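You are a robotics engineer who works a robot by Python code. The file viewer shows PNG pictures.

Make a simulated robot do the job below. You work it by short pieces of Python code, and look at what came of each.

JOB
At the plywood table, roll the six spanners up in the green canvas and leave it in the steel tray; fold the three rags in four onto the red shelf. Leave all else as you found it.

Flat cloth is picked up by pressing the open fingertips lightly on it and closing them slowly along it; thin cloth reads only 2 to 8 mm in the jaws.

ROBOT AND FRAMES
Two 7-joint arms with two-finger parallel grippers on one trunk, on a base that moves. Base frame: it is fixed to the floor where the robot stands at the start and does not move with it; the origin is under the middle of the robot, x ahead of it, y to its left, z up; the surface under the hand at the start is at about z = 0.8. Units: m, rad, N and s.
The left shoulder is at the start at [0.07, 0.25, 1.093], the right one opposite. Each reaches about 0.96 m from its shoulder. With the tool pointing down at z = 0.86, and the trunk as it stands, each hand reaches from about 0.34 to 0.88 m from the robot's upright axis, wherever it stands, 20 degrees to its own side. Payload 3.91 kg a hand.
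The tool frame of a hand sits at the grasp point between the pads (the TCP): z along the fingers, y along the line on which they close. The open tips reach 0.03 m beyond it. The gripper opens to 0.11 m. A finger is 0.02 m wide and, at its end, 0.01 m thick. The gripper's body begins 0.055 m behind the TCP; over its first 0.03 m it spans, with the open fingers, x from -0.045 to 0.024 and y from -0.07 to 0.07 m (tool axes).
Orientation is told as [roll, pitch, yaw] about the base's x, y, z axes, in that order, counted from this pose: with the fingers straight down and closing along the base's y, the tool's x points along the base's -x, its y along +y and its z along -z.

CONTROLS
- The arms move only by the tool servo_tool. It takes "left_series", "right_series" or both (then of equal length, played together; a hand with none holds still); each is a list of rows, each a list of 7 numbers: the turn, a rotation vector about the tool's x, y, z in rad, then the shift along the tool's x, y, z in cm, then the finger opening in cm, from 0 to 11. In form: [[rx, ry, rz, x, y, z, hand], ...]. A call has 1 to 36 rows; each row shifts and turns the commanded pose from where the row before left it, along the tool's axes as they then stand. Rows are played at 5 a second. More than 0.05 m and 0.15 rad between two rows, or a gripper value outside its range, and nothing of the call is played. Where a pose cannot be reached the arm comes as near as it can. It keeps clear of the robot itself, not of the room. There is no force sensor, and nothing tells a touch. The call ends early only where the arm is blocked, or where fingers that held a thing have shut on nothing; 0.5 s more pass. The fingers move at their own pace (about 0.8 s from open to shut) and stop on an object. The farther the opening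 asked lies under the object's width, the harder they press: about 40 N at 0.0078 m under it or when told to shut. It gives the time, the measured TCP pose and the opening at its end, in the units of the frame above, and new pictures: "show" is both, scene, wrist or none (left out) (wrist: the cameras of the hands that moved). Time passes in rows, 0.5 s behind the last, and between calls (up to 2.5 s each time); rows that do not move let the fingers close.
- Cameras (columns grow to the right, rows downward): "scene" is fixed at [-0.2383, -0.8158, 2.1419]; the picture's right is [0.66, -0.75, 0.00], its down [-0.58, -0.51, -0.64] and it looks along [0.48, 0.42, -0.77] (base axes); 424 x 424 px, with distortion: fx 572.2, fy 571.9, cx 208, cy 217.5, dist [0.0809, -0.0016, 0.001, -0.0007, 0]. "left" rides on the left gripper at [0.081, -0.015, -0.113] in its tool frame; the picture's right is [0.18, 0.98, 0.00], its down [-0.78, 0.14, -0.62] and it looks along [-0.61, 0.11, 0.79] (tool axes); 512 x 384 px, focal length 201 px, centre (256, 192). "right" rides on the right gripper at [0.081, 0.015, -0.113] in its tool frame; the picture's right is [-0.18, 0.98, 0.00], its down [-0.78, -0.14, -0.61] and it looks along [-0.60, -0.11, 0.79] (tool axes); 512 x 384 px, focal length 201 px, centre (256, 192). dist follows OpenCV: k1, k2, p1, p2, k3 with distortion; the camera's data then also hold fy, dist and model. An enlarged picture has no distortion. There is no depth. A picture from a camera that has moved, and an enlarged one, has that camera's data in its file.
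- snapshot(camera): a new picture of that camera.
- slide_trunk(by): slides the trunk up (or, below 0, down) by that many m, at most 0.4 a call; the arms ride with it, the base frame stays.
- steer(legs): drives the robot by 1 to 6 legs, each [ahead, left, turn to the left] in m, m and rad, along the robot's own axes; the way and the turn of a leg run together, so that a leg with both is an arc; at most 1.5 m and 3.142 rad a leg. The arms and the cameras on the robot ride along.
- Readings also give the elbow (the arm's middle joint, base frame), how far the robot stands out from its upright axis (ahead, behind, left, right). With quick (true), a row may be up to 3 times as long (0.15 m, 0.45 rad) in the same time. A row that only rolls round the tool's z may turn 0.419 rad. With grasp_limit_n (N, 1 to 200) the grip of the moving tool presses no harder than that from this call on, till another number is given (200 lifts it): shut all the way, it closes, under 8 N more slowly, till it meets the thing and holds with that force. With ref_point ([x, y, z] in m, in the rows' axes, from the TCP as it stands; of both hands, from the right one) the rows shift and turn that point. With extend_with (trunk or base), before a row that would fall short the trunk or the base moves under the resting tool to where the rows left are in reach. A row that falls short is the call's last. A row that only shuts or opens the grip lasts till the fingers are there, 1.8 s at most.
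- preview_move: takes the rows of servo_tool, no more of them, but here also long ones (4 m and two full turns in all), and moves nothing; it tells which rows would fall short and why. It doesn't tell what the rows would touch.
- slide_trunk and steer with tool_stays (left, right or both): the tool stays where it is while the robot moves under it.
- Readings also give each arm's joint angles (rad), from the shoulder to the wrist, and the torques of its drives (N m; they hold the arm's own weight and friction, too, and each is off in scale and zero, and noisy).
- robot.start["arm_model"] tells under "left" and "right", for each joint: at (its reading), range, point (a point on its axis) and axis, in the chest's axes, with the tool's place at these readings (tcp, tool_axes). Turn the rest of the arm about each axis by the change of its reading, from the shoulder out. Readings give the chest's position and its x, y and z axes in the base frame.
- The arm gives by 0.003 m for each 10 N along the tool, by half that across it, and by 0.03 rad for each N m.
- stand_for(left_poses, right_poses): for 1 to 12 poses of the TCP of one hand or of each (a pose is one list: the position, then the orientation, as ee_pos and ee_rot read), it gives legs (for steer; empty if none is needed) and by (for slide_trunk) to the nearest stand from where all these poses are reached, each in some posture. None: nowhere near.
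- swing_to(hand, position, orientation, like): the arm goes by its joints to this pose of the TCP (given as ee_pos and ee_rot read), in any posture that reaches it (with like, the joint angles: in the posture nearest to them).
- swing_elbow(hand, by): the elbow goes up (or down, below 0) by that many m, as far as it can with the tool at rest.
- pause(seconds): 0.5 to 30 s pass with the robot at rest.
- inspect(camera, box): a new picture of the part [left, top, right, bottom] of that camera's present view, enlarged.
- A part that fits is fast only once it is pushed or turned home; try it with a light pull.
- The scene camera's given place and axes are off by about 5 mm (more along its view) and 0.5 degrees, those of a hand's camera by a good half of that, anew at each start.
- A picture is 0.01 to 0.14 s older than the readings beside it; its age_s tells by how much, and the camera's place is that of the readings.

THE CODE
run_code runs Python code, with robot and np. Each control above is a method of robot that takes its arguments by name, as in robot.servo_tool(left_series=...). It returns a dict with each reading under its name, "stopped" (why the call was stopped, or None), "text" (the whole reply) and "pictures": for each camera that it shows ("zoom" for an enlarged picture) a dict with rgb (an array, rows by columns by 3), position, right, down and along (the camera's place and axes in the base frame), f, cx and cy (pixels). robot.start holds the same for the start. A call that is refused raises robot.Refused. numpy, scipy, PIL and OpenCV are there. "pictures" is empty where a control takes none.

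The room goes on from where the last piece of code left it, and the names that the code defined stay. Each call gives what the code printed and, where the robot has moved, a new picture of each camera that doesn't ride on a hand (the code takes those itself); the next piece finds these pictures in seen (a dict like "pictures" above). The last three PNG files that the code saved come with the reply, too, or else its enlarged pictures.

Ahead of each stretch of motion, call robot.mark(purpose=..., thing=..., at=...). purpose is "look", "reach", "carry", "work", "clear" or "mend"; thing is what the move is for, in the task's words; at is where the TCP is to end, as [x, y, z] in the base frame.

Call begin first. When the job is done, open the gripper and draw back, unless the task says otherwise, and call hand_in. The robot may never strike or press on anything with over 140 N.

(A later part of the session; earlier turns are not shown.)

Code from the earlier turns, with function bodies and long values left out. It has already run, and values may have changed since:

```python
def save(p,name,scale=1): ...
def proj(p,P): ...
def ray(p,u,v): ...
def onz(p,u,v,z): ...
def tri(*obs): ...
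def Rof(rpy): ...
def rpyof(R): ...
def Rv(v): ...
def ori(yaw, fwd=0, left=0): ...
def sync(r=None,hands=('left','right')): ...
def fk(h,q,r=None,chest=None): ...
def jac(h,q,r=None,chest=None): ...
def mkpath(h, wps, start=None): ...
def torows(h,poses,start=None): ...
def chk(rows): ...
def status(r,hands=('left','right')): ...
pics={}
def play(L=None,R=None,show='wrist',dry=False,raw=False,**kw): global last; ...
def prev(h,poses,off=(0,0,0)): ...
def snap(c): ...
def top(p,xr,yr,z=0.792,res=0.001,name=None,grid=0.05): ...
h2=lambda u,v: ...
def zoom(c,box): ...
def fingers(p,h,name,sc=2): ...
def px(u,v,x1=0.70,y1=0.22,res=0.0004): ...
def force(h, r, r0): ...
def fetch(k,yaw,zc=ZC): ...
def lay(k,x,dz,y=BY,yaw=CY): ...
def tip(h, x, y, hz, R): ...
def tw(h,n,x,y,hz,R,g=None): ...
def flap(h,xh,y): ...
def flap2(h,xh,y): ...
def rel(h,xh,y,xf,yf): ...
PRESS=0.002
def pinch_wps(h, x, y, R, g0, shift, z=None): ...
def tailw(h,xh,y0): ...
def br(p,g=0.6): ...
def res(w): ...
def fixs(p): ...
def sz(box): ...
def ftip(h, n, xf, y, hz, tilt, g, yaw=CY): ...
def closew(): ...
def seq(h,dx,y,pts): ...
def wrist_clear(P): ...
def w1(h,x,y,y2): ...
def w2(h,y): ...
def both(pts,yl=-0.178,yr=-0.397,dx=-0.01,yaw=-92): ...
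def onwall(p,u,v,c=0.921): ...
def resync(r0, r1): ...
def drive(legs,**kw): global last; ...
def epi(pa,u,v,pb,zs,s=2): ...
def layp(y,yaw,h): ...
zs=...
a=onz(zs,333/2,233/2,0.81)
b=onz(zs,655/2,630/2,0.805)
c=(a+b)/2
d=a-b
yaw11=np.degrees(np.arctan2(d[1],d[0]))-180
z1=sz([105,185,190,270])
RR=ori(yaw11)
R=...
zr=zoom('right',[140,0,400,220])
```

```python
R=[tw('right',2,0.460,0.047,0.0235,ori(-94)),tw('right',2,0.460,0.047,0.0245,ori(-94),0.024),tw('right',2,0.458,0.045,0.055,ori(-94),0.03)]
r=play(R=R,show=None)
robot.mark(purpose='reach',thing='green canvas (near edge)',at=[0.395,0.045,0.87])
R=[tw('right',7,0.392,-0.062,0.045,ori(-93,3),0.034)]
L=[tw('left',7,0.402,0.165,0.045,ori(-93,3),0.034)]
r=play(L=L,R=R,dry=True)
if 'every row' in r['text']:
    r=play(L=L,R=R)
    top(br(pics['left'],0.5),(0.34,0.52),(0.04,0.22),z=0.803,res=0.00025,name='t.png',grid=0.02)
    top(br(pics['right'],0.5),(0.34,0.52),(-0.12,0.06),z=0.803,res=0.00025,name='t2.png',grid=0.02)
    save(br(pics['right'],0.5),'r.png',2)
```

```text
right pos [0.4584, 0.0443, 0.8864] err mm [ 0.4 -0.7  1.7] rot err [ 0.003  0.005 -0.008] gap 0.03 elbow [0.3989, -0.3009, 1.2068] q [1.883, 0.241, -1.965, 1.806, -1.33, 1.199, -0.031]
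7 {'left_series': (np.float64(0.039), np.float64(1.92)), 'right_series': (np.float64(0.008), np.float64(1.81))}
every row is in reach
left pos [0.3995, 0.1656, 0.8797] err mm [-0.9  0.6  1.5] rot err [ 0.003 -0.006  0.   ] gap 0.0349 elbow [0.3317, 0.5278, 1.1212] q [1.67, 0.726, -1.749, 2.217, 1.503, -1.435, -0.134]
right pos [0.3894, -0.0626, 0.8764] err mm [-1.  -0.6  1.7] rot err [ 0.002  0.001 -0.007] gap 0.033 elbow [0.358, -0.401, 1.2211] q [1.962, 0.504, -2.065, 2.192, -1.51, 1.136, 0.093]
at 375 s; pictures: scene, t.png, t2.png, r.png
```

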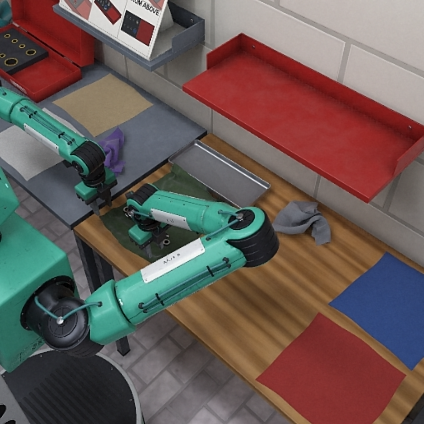

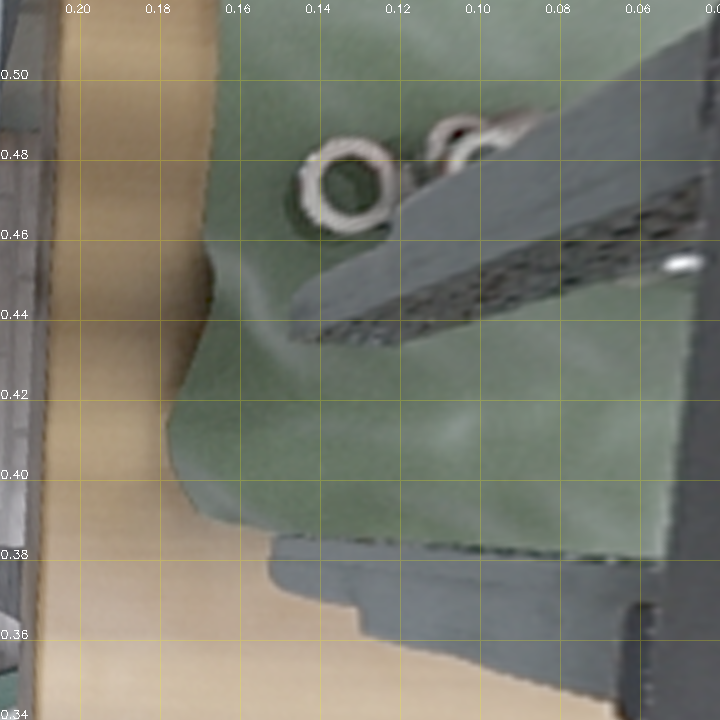

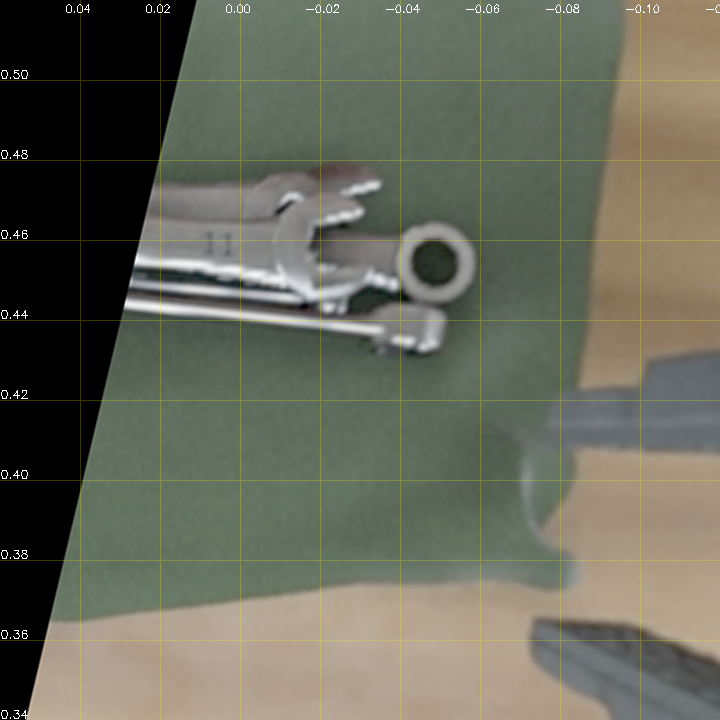

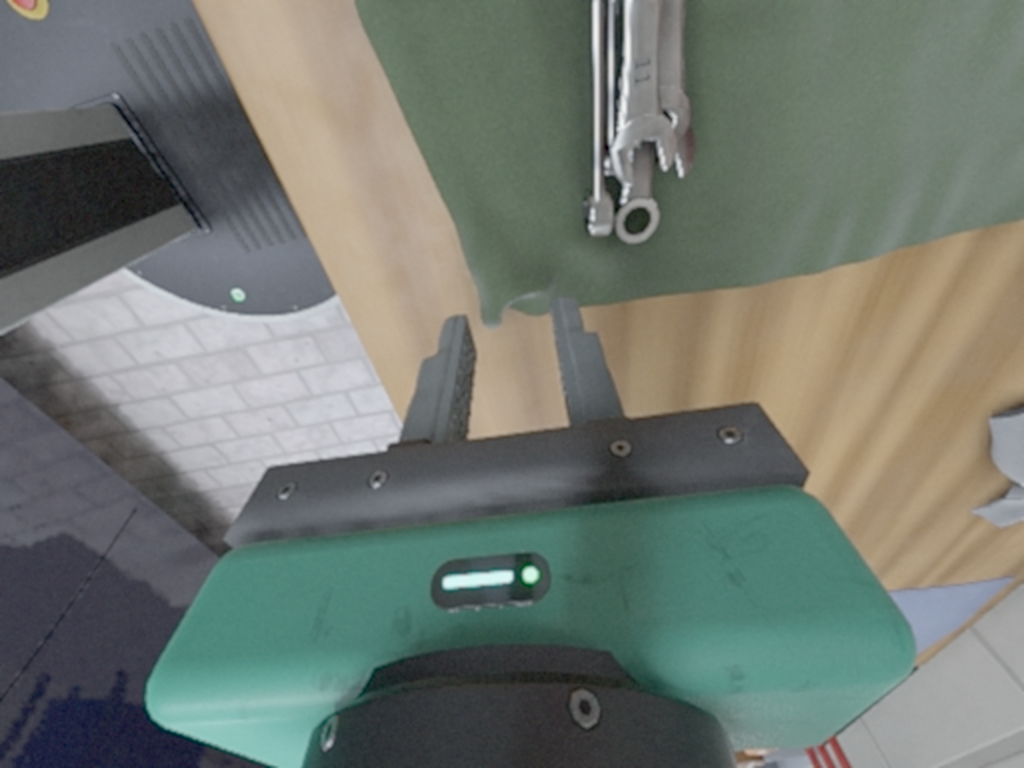

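```python
YL,YR=0.160,-0.064
def edgepinch(h,xf,y,g0=0.028,yaw=-93):
    return [ftip(h,2,xf,y,0.012,0,g0,yaw),ftip(h,2,xf,y,-PRESS,0,g0,yaw),ftip(h,4,xf,y,-PRESS,0,0.012,yaw),ftip(h,2,xf,y,-PRESS,0,0.0,yaw),(1,None,None,None)]
L=edgepinch('left',0.415,YL)+[tw('left',3,0.422,YL,0.018,ori(-93,-8))]
R=edgepinch('right',0.402,YR)+[tw('right',3,0.409,YR,0.018,ori(-93,-8))]
r=play(L=L,R=R,dry=True)
if 'every row' in r['text']:
    r=play(L=L,R=R)
    save(br(zoom('left',[176,100,376,250]),0.45),'l.png',2)
    save(br(zoom('right',[156,0,416,200]),0.45),'r.png',2)
```

```text
14 {'left_series': (np.float64(0.047), np.float64(1.96)), 'right_series': (np.float64(0.047), np.float64(1.94))}
every row is in reach
left pos [0.4248, 0.1602, 0.8518] err mm [-1.4  0.2  0.9] rot err [ 0.    -0.003  0.003] gap 0.0017 elbow [0.3451, 0.5112, 1.1019] q [1.609, 0.674, -1.758, 2.021, 1.658, -1.442, -0.293]
right pos [0.4125, -0.0645, 0.8489] err mm [-0.7 -0.5  1.5] rot err [ 0.005 -0.002 -0.011] gap 0.0019 elbow [0.3691, -0.3981, 1.1901] q [1.869, 0.497, -2.068, 2.019, -1.326, 1.161, -0.131]
at 379 s; pictures: scene, l.png, r.png
```

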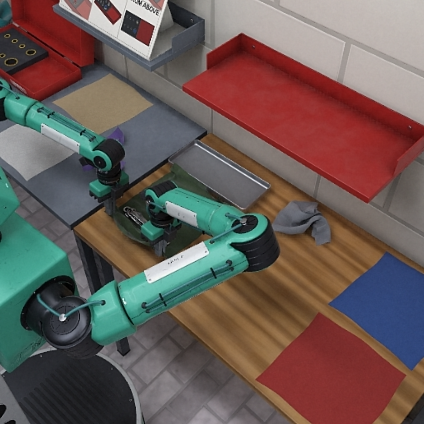

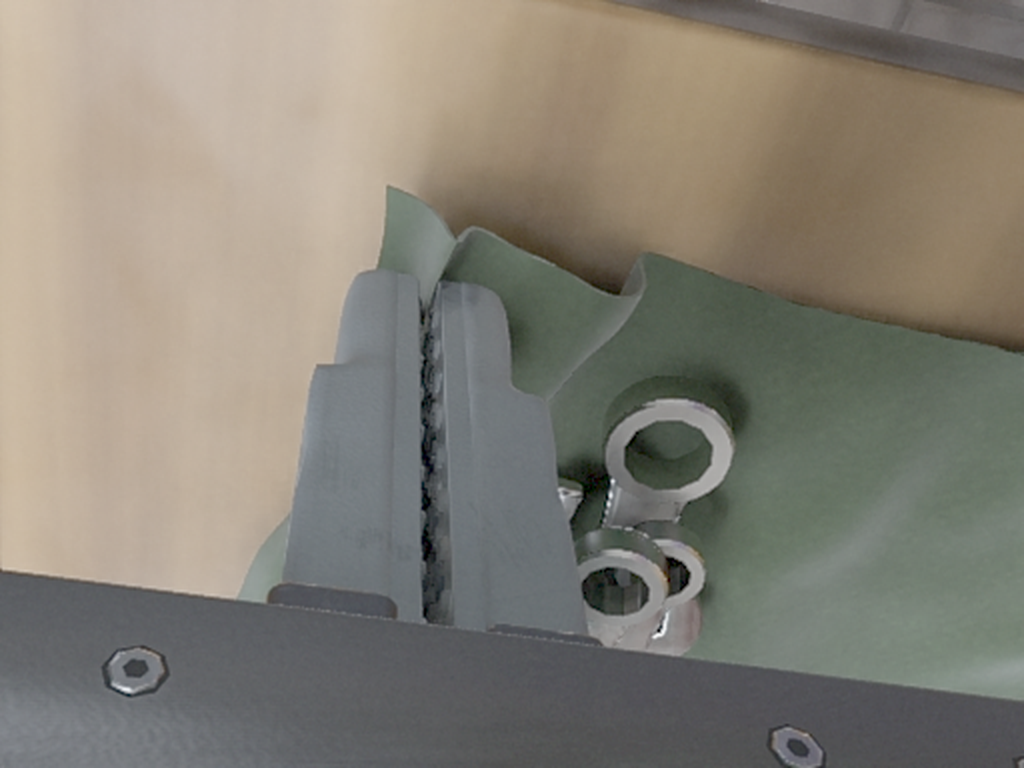

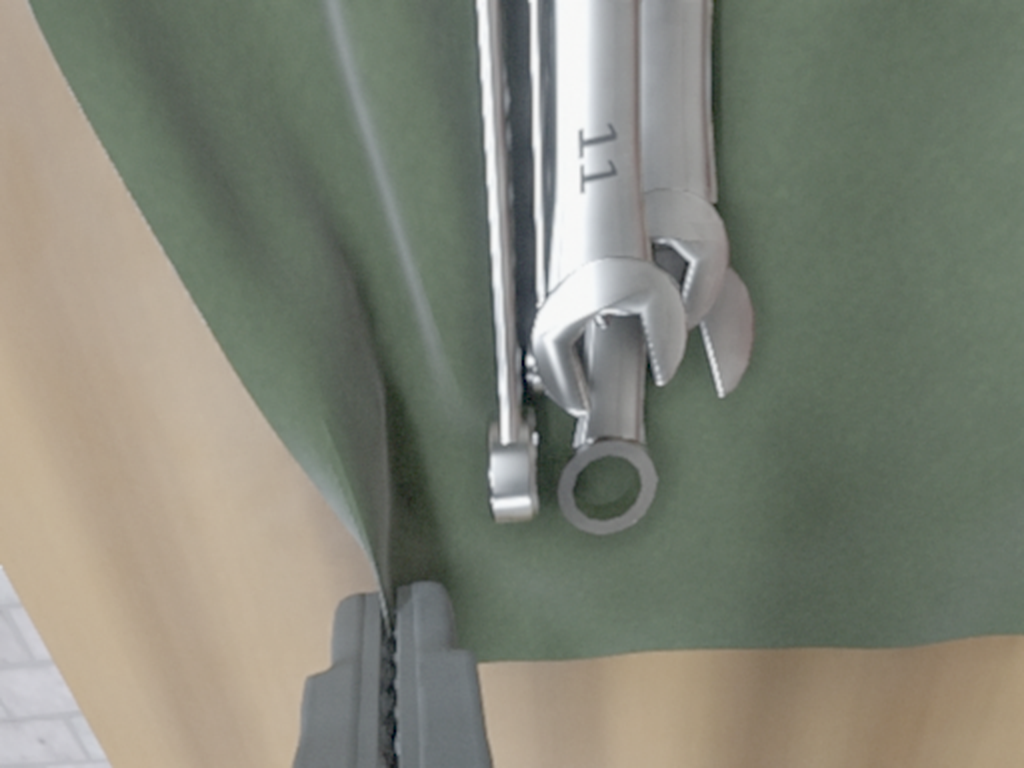

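```python
robot.mark(purpose='work',thing='green canvas (fold the edge over the spanners)',at=[0.49,0.045,0.85])
def arc(h,y,dx):
    return [tw(h,3,0.446+dx,y,0.040,ori(-93,-24)),tw(h,3,0.477+dx,y,0.040,ori(-93,-42)),tw(h,3,0.499+dx,y,0.024,ori(-93,-52))]
L=arc('left',YL+0.001,0);R=arc('right',YR-0.007,-0.013)
r=play(L=L,R=R,dry=True)
if 'every row' in r['text']:
    r=play(L=L,R=R)
    save(br(pics['left'],0.45),'l.png',2)
    save(br(pics['right'],0.45),'r.png',2)
    z1=sz([105,185,190,270]); save(br(z1,0.55),'z1.png',2)
```

```text
9 {'left_series': (np.float64(0.105), np.float64(1.4)), 'right_series': (np.float64(0.105), np.float64(1.44))}
every row is in reach
left pos [0.5216, 0.1616, 0.847] err mm [-1.   0.6  1.3] rot err [ 0.002  0.002 -0.003] gap 0.0017 elbow [0.4009, 0.4, 1.065] q [1.497, 0.36, -1.808, 1.148, 2.258, -1.953, -0.798]
right pos [0.5088, -0.0722, 0.8428] err mm [-0.8 -1.2  0.6] rot err [-0.001  0.004 -0.011] gap 0.0019 elbow [0.4109, -0.3211, 1.0942] q [1.583, 0.291, -1.984, 1.175, -0.728, 1.829, -0.7]
at 382 s; pictures: scene, l.png, r.png, z1.png
```

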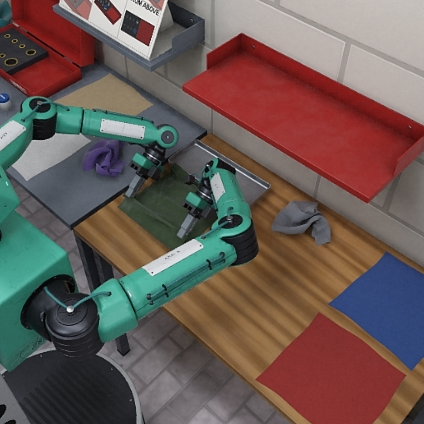

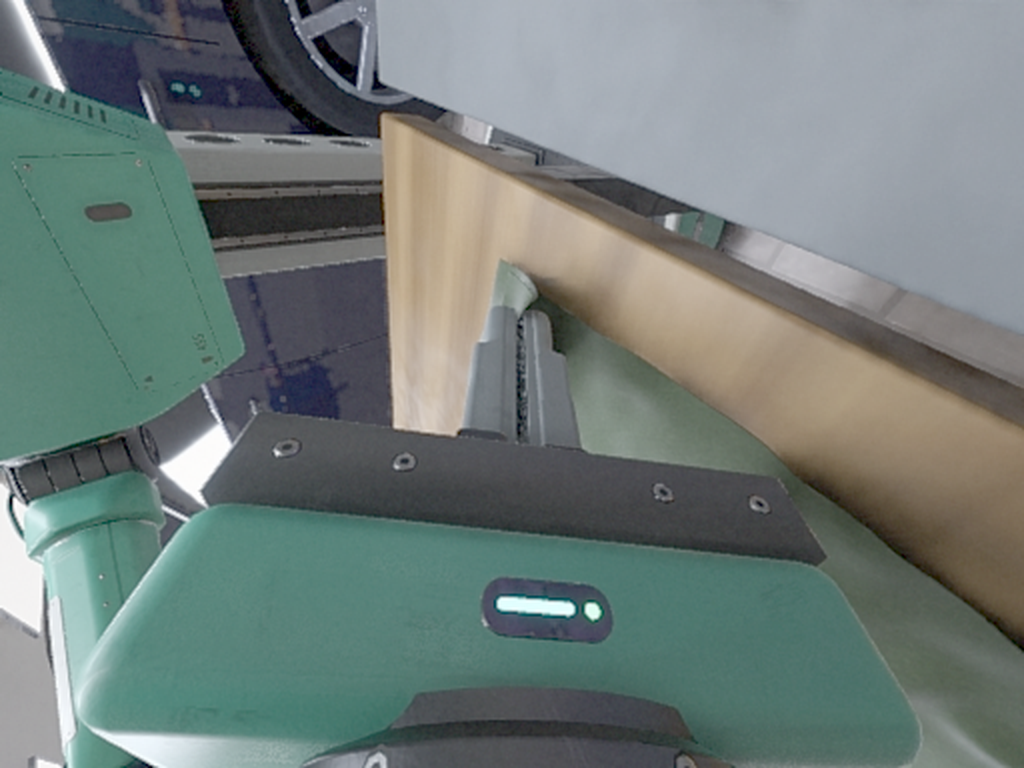

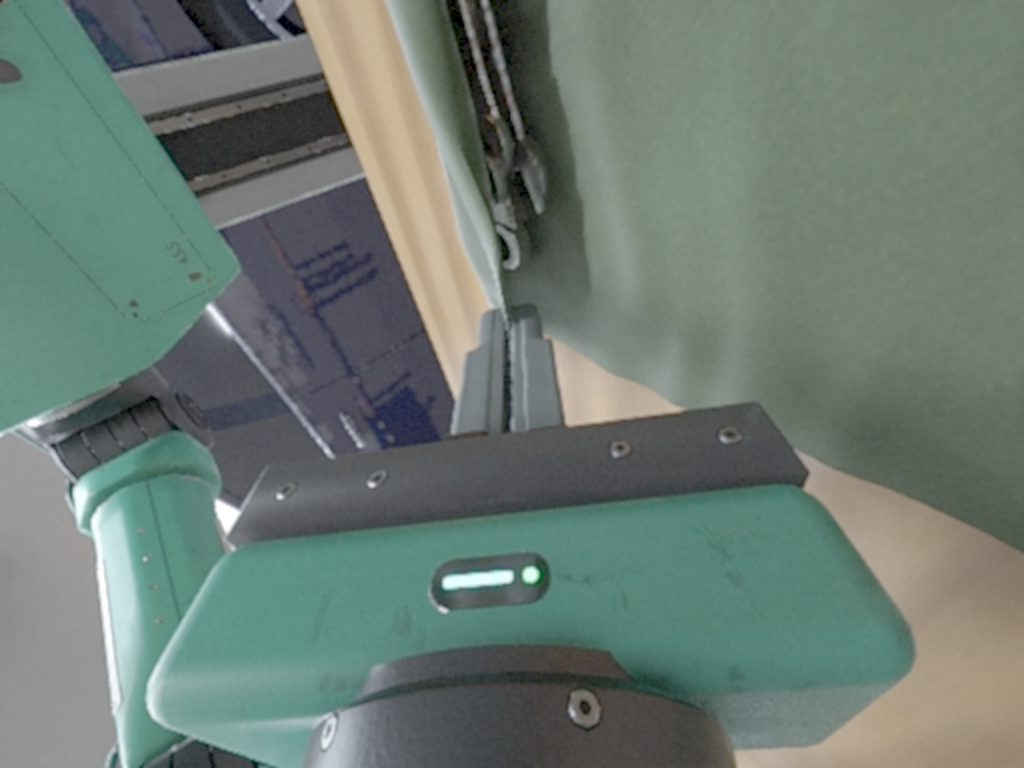

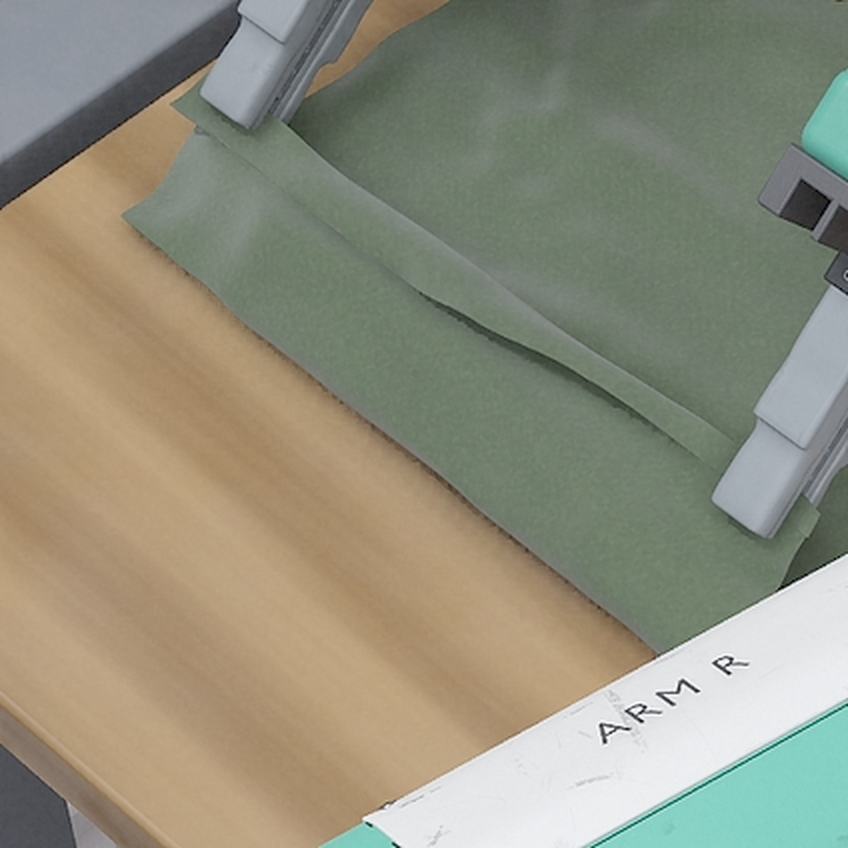

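```python
def rel(h,y,dx,y2,x2):
    return [tw(h,2,0.503+dx,y,0.016,ori(-93,-52)),tw(h,2,0.506+dx,y,0.018,ori(-93,-52),0.016),tw(h,3,0.535+dx,y,0.045,ori(-93,-42),0.026),tw(h,8,x2,y2,0.05,ori(-93,0),0.032)]
L=rel('left',YL+0.001,0,0.148,0.655);R=rel('right',YR-0.007,-0.013,-0.072,0.65)
print(wrist_clear(mkpath('left',L)))
r=play(L=L,R=R,dry=True)
if 'every row' in r['text']:
    robot.mark(purpose='reach',thing='green canvas (far edge)',at=[0.655,0.04,0.88])
    r=play(L=L,R=R)
    save(br(pics['left'],0.45),'l.png',2)
    save(br(pics['right'],0.45),'r.png',2)
    z1=sz([105,150,245,280]); save(br(z1,0.55),'z1.png',2)
```

```text
0.022
15 {'left_series': (np.float64(0.092), np.float64(1.67)), 'right_series': (np.float64(0.092), np.float64(1.67))}
every row is in reach
left pos [0.6546, 0.1482, 0.8836] err mm [-0.4  0.2  0.4] rot err [-0.    -0.002  0.002] gap 0.0321 elbow [0.396, 0.412, 1.1371] q [1.7, 0.393, -1.836, 1.285, 1.744, -1.395, -0.761]
right pos [0.6491, -0.0746, 0.8803] err mm [-0.9 -2.6  0.6] rot err [ 0.002  0.002 -0.009] gap 0.0323 elbow [0.3992, -0.333, 1.1761] q [1.81, 0.323, -2.035, 1.288, -1.232, 1.272, -0.648]
at 388 s; pictures: scene, l.png, r.png, z1.png
```

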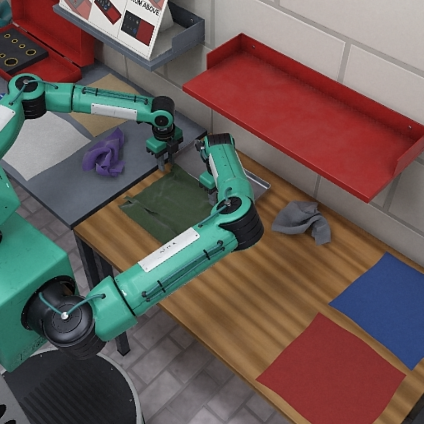

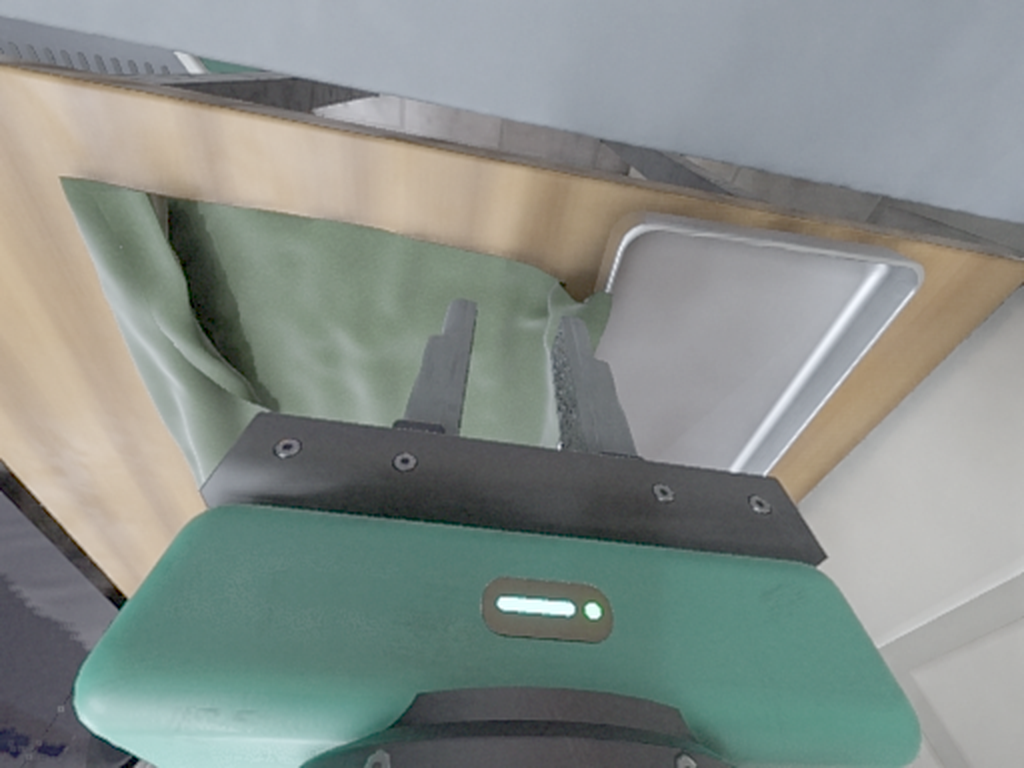

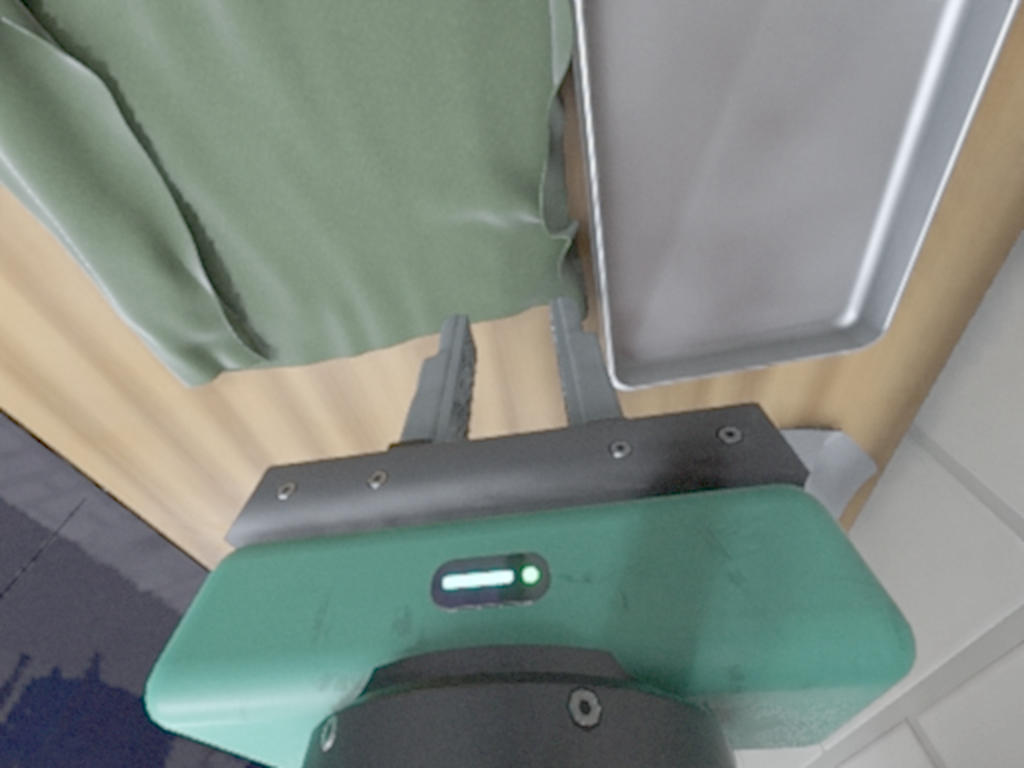

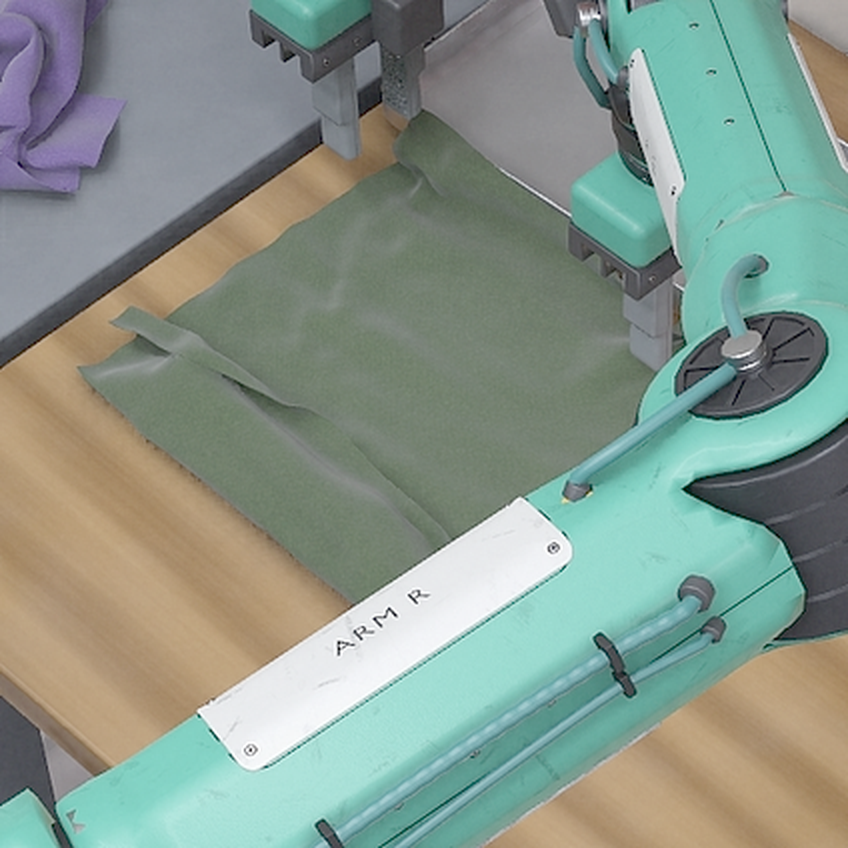

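```python
top(br(z1,0.5),(0.42,0.74),(-0.12,0.22),z=0.803,res=0.0004,name='t0.png',grid=0.02)
top(br(pics['left'],0.45),(0.42,0.74),(-0.12,0.22),z=0.803,res=0.0004,name='t.png',grid=0.02)
top(br(pics['right'],0.45),(0.42,0.74),(-0.12,0.22),z=0.803,res=0.0004,name='t2.png',grid=0.02)
```

```text
at 388 s; pictures: t0.png, t.png, t2.png
```

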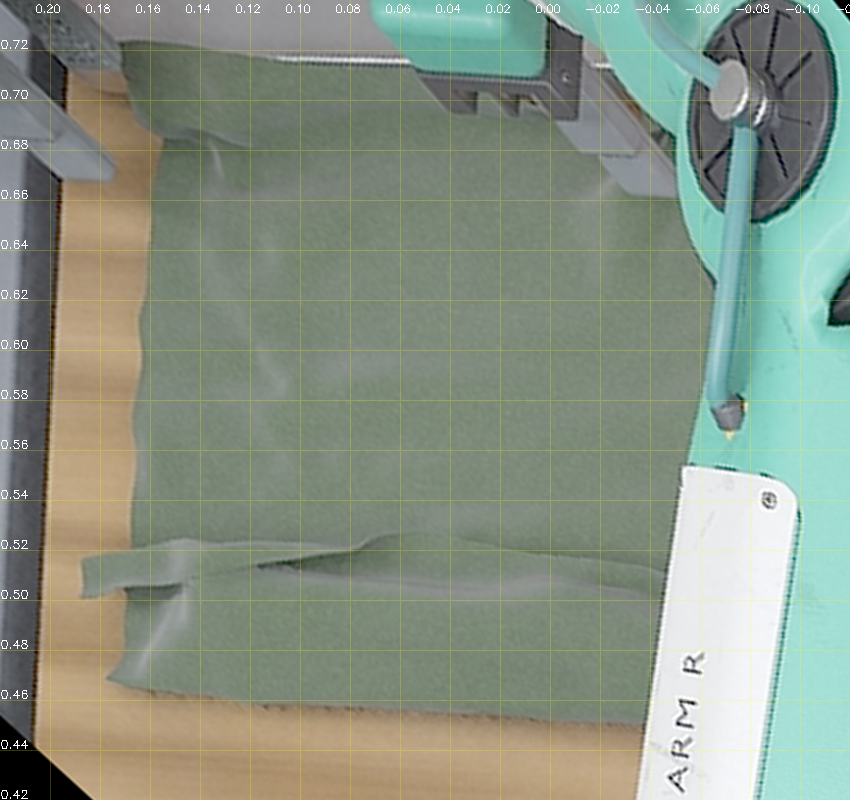

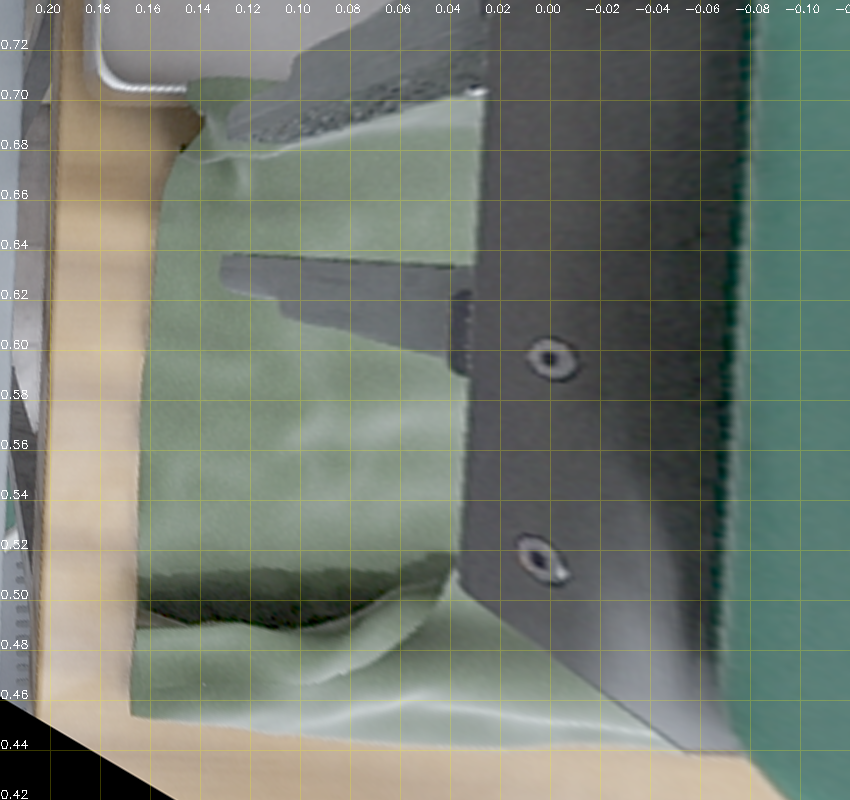

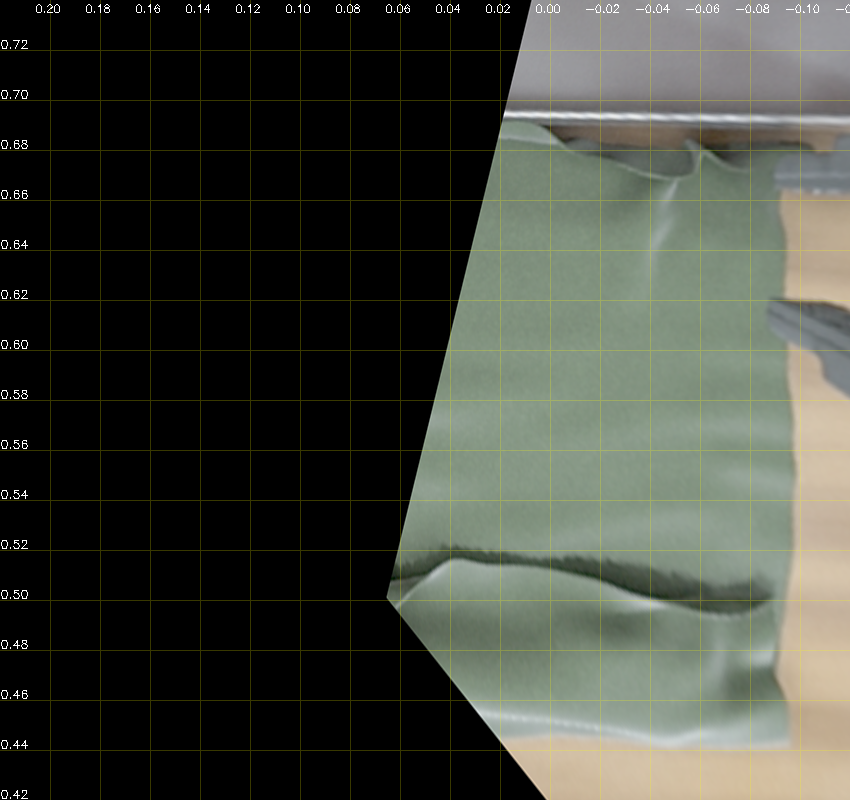

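```python
robot.mark(purpose='work',thing='green canvas (draw the far edge clear of the tray)',at=[0.615,0.04,0.83])
def slide(h,y,x):
    R_=ori(-93)
    return [tw(h,3,x,y,0.008,R_,0.03),tw(h,1,x,y,-0.001,R_,0.03),tw(h,4,x-0.036,y,-0.001,R_,0.03),tw(h,2,x-0.034,y,0.022,R_,0.03),tw(h,2,x-0.01,y,0.034,R_,0.032)]
L=slide('left',0.142,0.648);R=slide('right',-0.074,0.644)
r=play(L=L,R=R)
save(br(zoom('left',[156,80,376,240]),0.45),'l.png',2)
save(br(zoom('right',[156,40,396,220]),0.45),'r.png',2)
top(br(pics['left'],0.45),(0.56,0.74),(0.02,0.20),z=0.803,res=0.00025,name='t.png',grid=0.02)
```

```text
left pos [0.6366, 0.1423, 0.8684] err mm [-1.4  0.3  1.2] rot err [0.    0.002 0.003] gap 0.0321 elbow [0.3938, 0.4181, 1.128] q [1.677, 0.408, -1.829, 1.351, 1.714, -1.381, -0.707]
right pos [0.6326, -0.0764, 0.8645] err mm [-1.4 -2.4  0.8] rot err [ 0.004  0.004 -0.007] gap 0.0323 elbow [0.397, -0.344, 1.169] q [1.794, 0.353, -2.033, 1.36, -1.271, 1.246, -0.602]
at 391 s; pictures: scene, l.png, r.png, t.png
```

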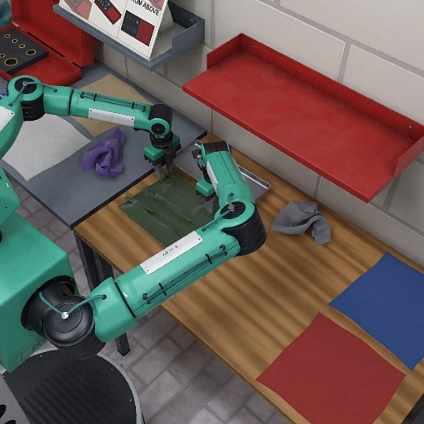

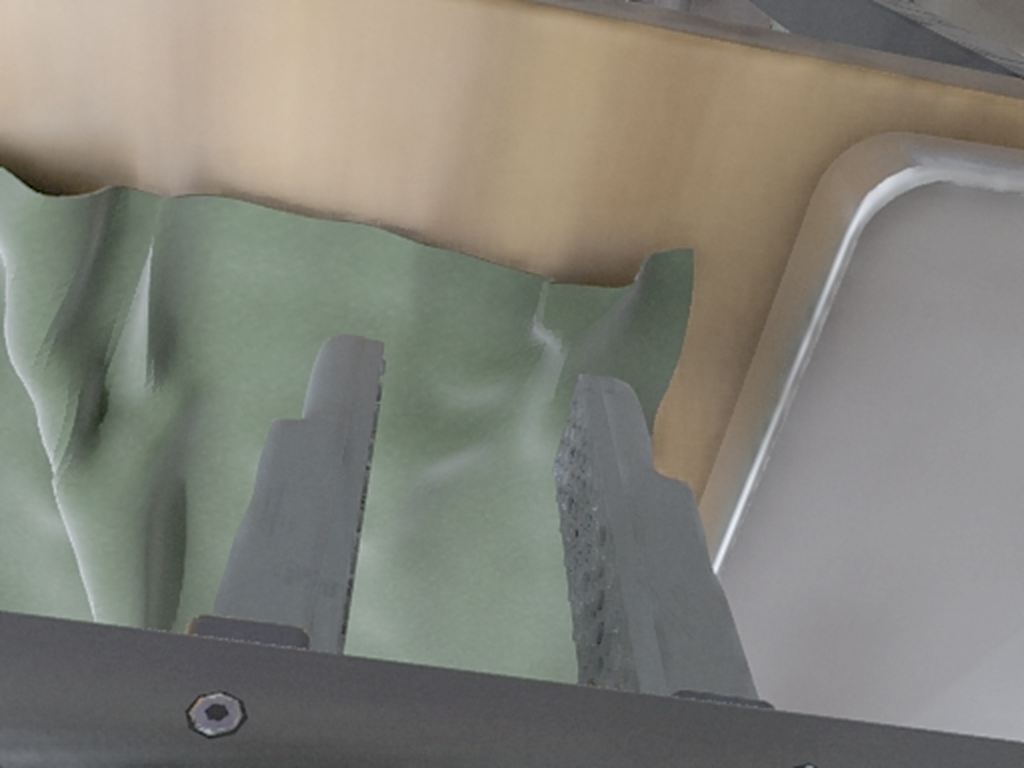

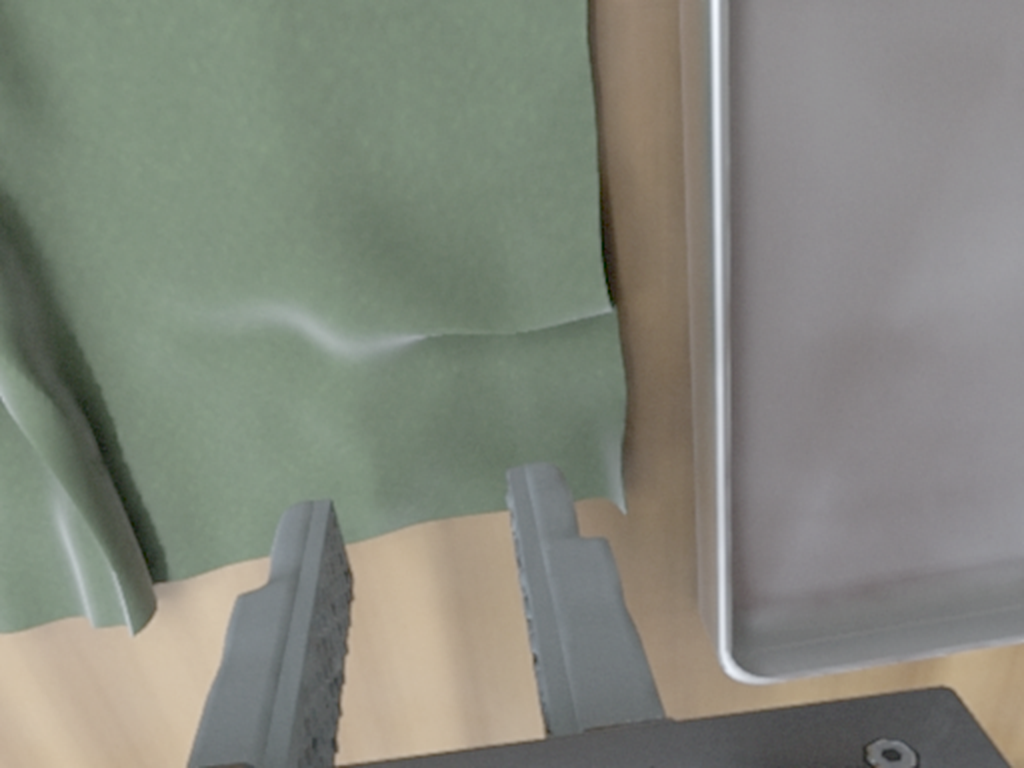

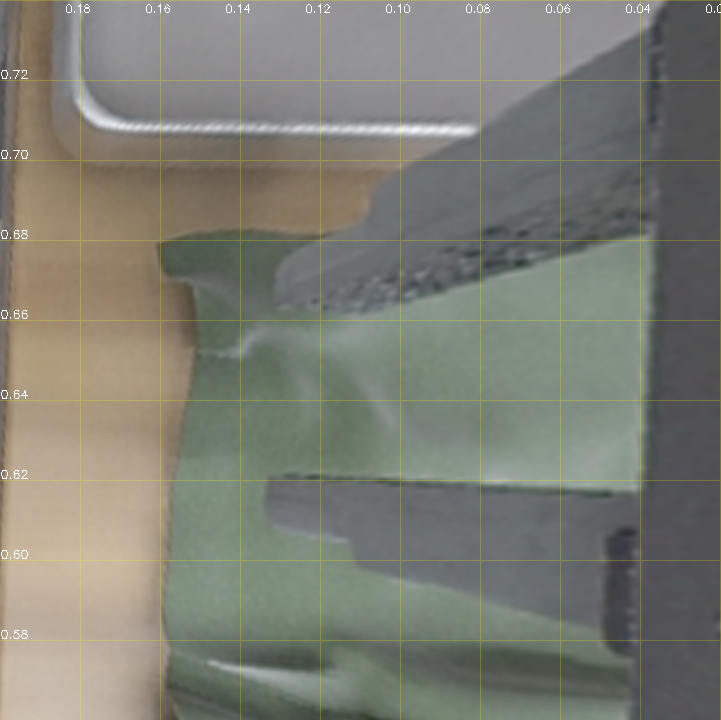

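```python
zr=zoom('right',[156,40,396,220])
for u,v in [(625,420),(612,310),(625,510),(699,450),(725,450),(500,515)]: print((u,v),onz(zr,u/2,v/2,0.802).round(4))
def edgepinch2(h,xf,y,g0=0.028,yaw=-93,s=0.008):
    return [ftip(h,3,xf-0.003,y,0.014,4,g0,yaw),ftip(h,2,xf,y,-PRESS+0.001,2,g0,yaw),ftip(h,4,xf-s,y,-PRESS,0,0.012,yaw),ftip(h,2,xf-s-0.006,y,-PRESS,0,0.0,yaw),(1,None,None,None)]
xr=float(onz(zr,625/2,420/2,0.802)[0])
YL,YR=0.139,-0.076
L=edgepinch2('left',0.682,YL)+[tw('left',3,0.655,YL,0.02,ori(-93,0))]
R=edgepinch2('right',xr+0.001,YR)+[tw('right',3,xr-0.026,YR,0.02,ori(-93,0))]
robot.mark(purpose='reach',thing='green canvas (far edge)',at=[0.665,0.03,0.83])
r=play(L=L,R=R,dry=True)
if 'every row' in r['text']:
    r=play(L=L,R=R)
    save(br(zoom('left',[156,80,376,240]),0.45),'l.png',2)
    save(br(zoom('right',[156,40,396,220]),0.45),'r.png',2)
```

```text
(625, 420) [ 0.6745 -0.0786  0.802 ]
(612, 310) [ 0.6742 -0.0551  0.802 ]
(625, 510) [ 0.6724 -0.1004  0.802 ]
(699, 450) [ 0.6895 -0.0893  0.802 ]
(725, 450) [ 0.6951 -0.0907  0.802 ]
(500, 515) [ 0.6442 -0.095   0.802 ]
15 {'left_series': (np.float64(0.023), np.float64(1.33)), 'right_series': (np.float64(0.023), np.float64(1.33))}
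every row is in reach
left pos [0.6537, 0.139, 0.8542] err mm [-1.3  0.   1. ] rot err [ 0.004  0.002 -0.004] gap 0.0017 elbow [0.3999, 0.4041, 1.1191] q [1.648, 0.37, -1.833, 1.267, 1.707, -1.37, -0.754]
right pos [0.6476, -0.0779, 0.8502] err mm [-0.9 -1.9  0.5] rot err [ 0.     0.004 -0.007] gap 0.0019 elbow [0.4021, -0.334, 1.1601] q [1.765, 0.326, -2.046, 1.29, -1.267, 1.236, -0.642]
at 395 s; pictures: scene, l.png, r.png
```

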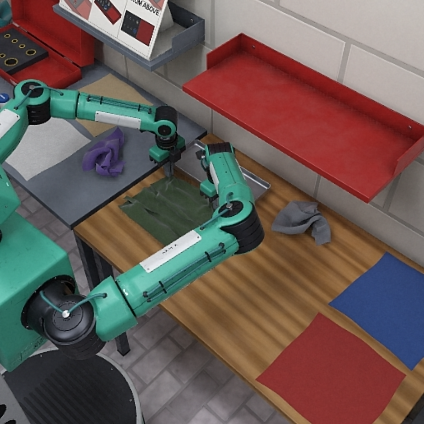

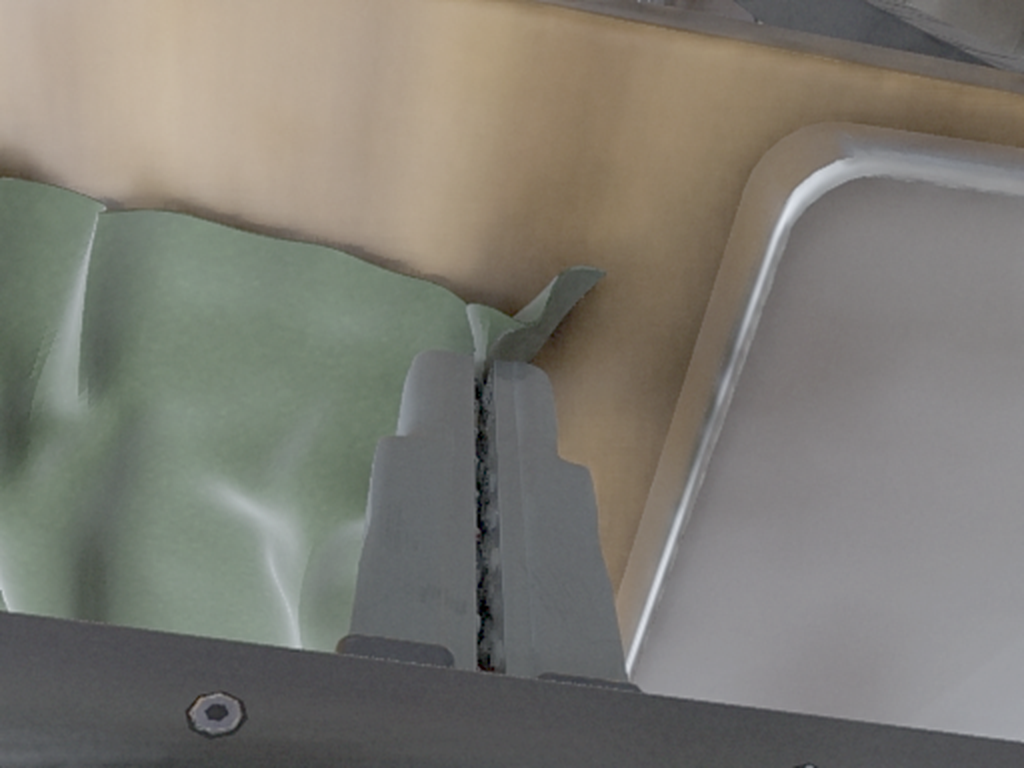

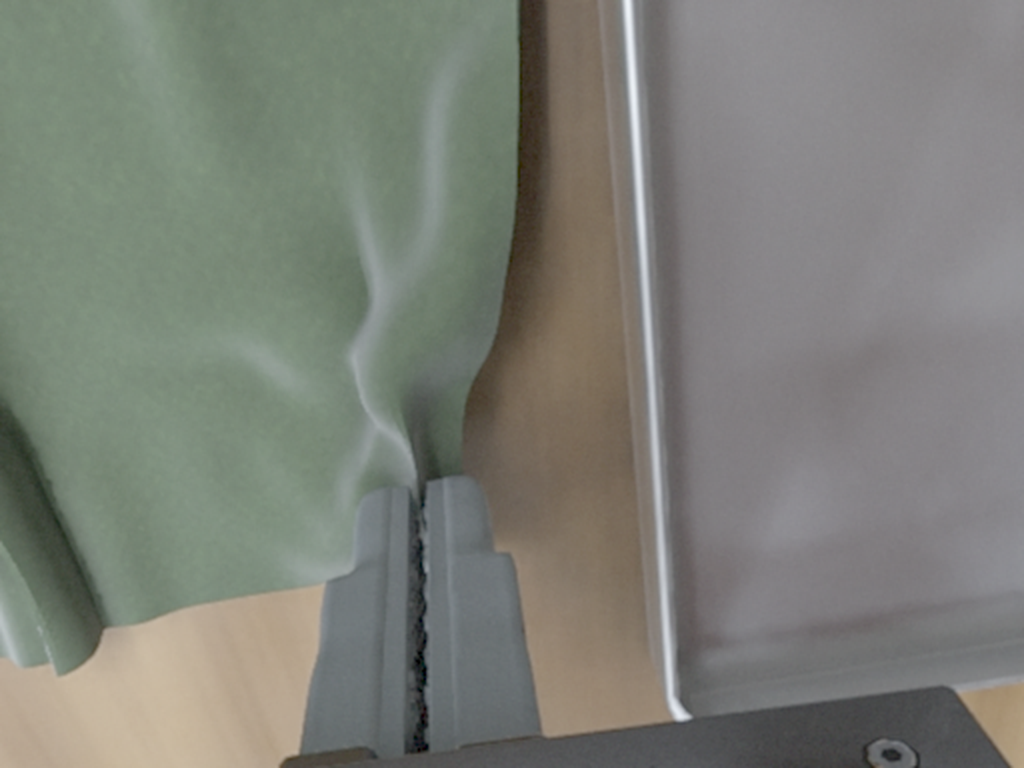

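```python
robot.mark(purpose='work',thing='green canvas (wrap the long end over the spanners)',at=[0.35,0.047,0.84])
def over(h,y0,y1,dx,te):
    pts=[(3,0.61,0.07,12),(4,0.515,0.125,22),(4,0.425,0.105,te),(3,0.372,0.052,te),(3,0.354,0.016,te)]
    return [tw(h,n,x+dx,y0+(y1-y0)*(0.655-x)/0.3,hz,ori(-93,t)) for n,x,hz,t in pts]
for te in (35,28,20,12):
    L=over('left',YL,0.157,0,te);R=over('right',YR,-0.062,-0.009,te)
    r=play(L=L,R=R,dry=True)
    if 'every row' in r['text']: break
print(te,wrist_clear(mkpath('left',L)))
if 'every row' in r['text']:
    r=play(L=L,R=R)
    save(br(pics['left'],0.45),'l.png',2)
    save(br(pics['right'],0.45),'r.png',2)
    z1=sz([90,175,220,305]); save(br(z1,0.55),'z1.png',2)
```

```text
17 {'left_series': (np.float64(0.07), np.float64(3.09)), 'right_series': (np.float64(0.07), np.float64(3.09))}
left hand would fall short: row 13, 14, 15, 16 (row 13: joint 4 at its end (1 is at the shoulder); short by 0.018 m and 0.0 rad; the last pose is in reach with the trunk moved by 0.1 m; with extend_with the robot looks for a place from which the rows are in reach)
right hand would fall short: row 14, 15 (row 14: joint 4 at its end (1 is at the shoulder); short by 0.009 m and 0.0 rad; the last pose is in reach with the trunk moved by 0.05 m; with extend_with the robot looks for a place from which the rows are in reach)
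17 {'left_series': (np.float64(0.07), np.float64(3.1)), 'right_series': (np.float64(0.07), np.float64(3.1))}
left hand would fall short: row 15, 16 (row 15: joint 4 at its end (1 is at the shoulder); short by 0.017 m and 0.0 rad; the last pose is in reach with the trunk moved by 0.05 m; with extend_with the robot looks for a place from which the rows are in reach)
17 {'left_series': (np.float64(0.07), np.float64(3.12)), 'right_series': (np.float64(0.07), np.float64(3.11))}
every row is in reach
20 0.037
left pos [0.3422, 0.1583, 0.8481] err mm [-1.5  1.2  0.7] rot err [0.003 0.    0.   ] gap 0.0017 elbow [0.3491, 0.501, 1.146] q [1.754, 0.639, -2.005, 2.487, 1.054, -1.37, 0.307]
right pos [0.3333, -0.0604, 0.8457] err mm [-1.4  1.6  1.8] rot err [ 0.001  0.005 -0.01 ] gap 0.0019 elbow [0.3769, -0.3479, 1.2311] q [1.97, 0.358, -2.187, 2.449, -2.023, 1.166, 0.661]
at 399 s; pictures: scene, l.png, r.png, z1.png
```

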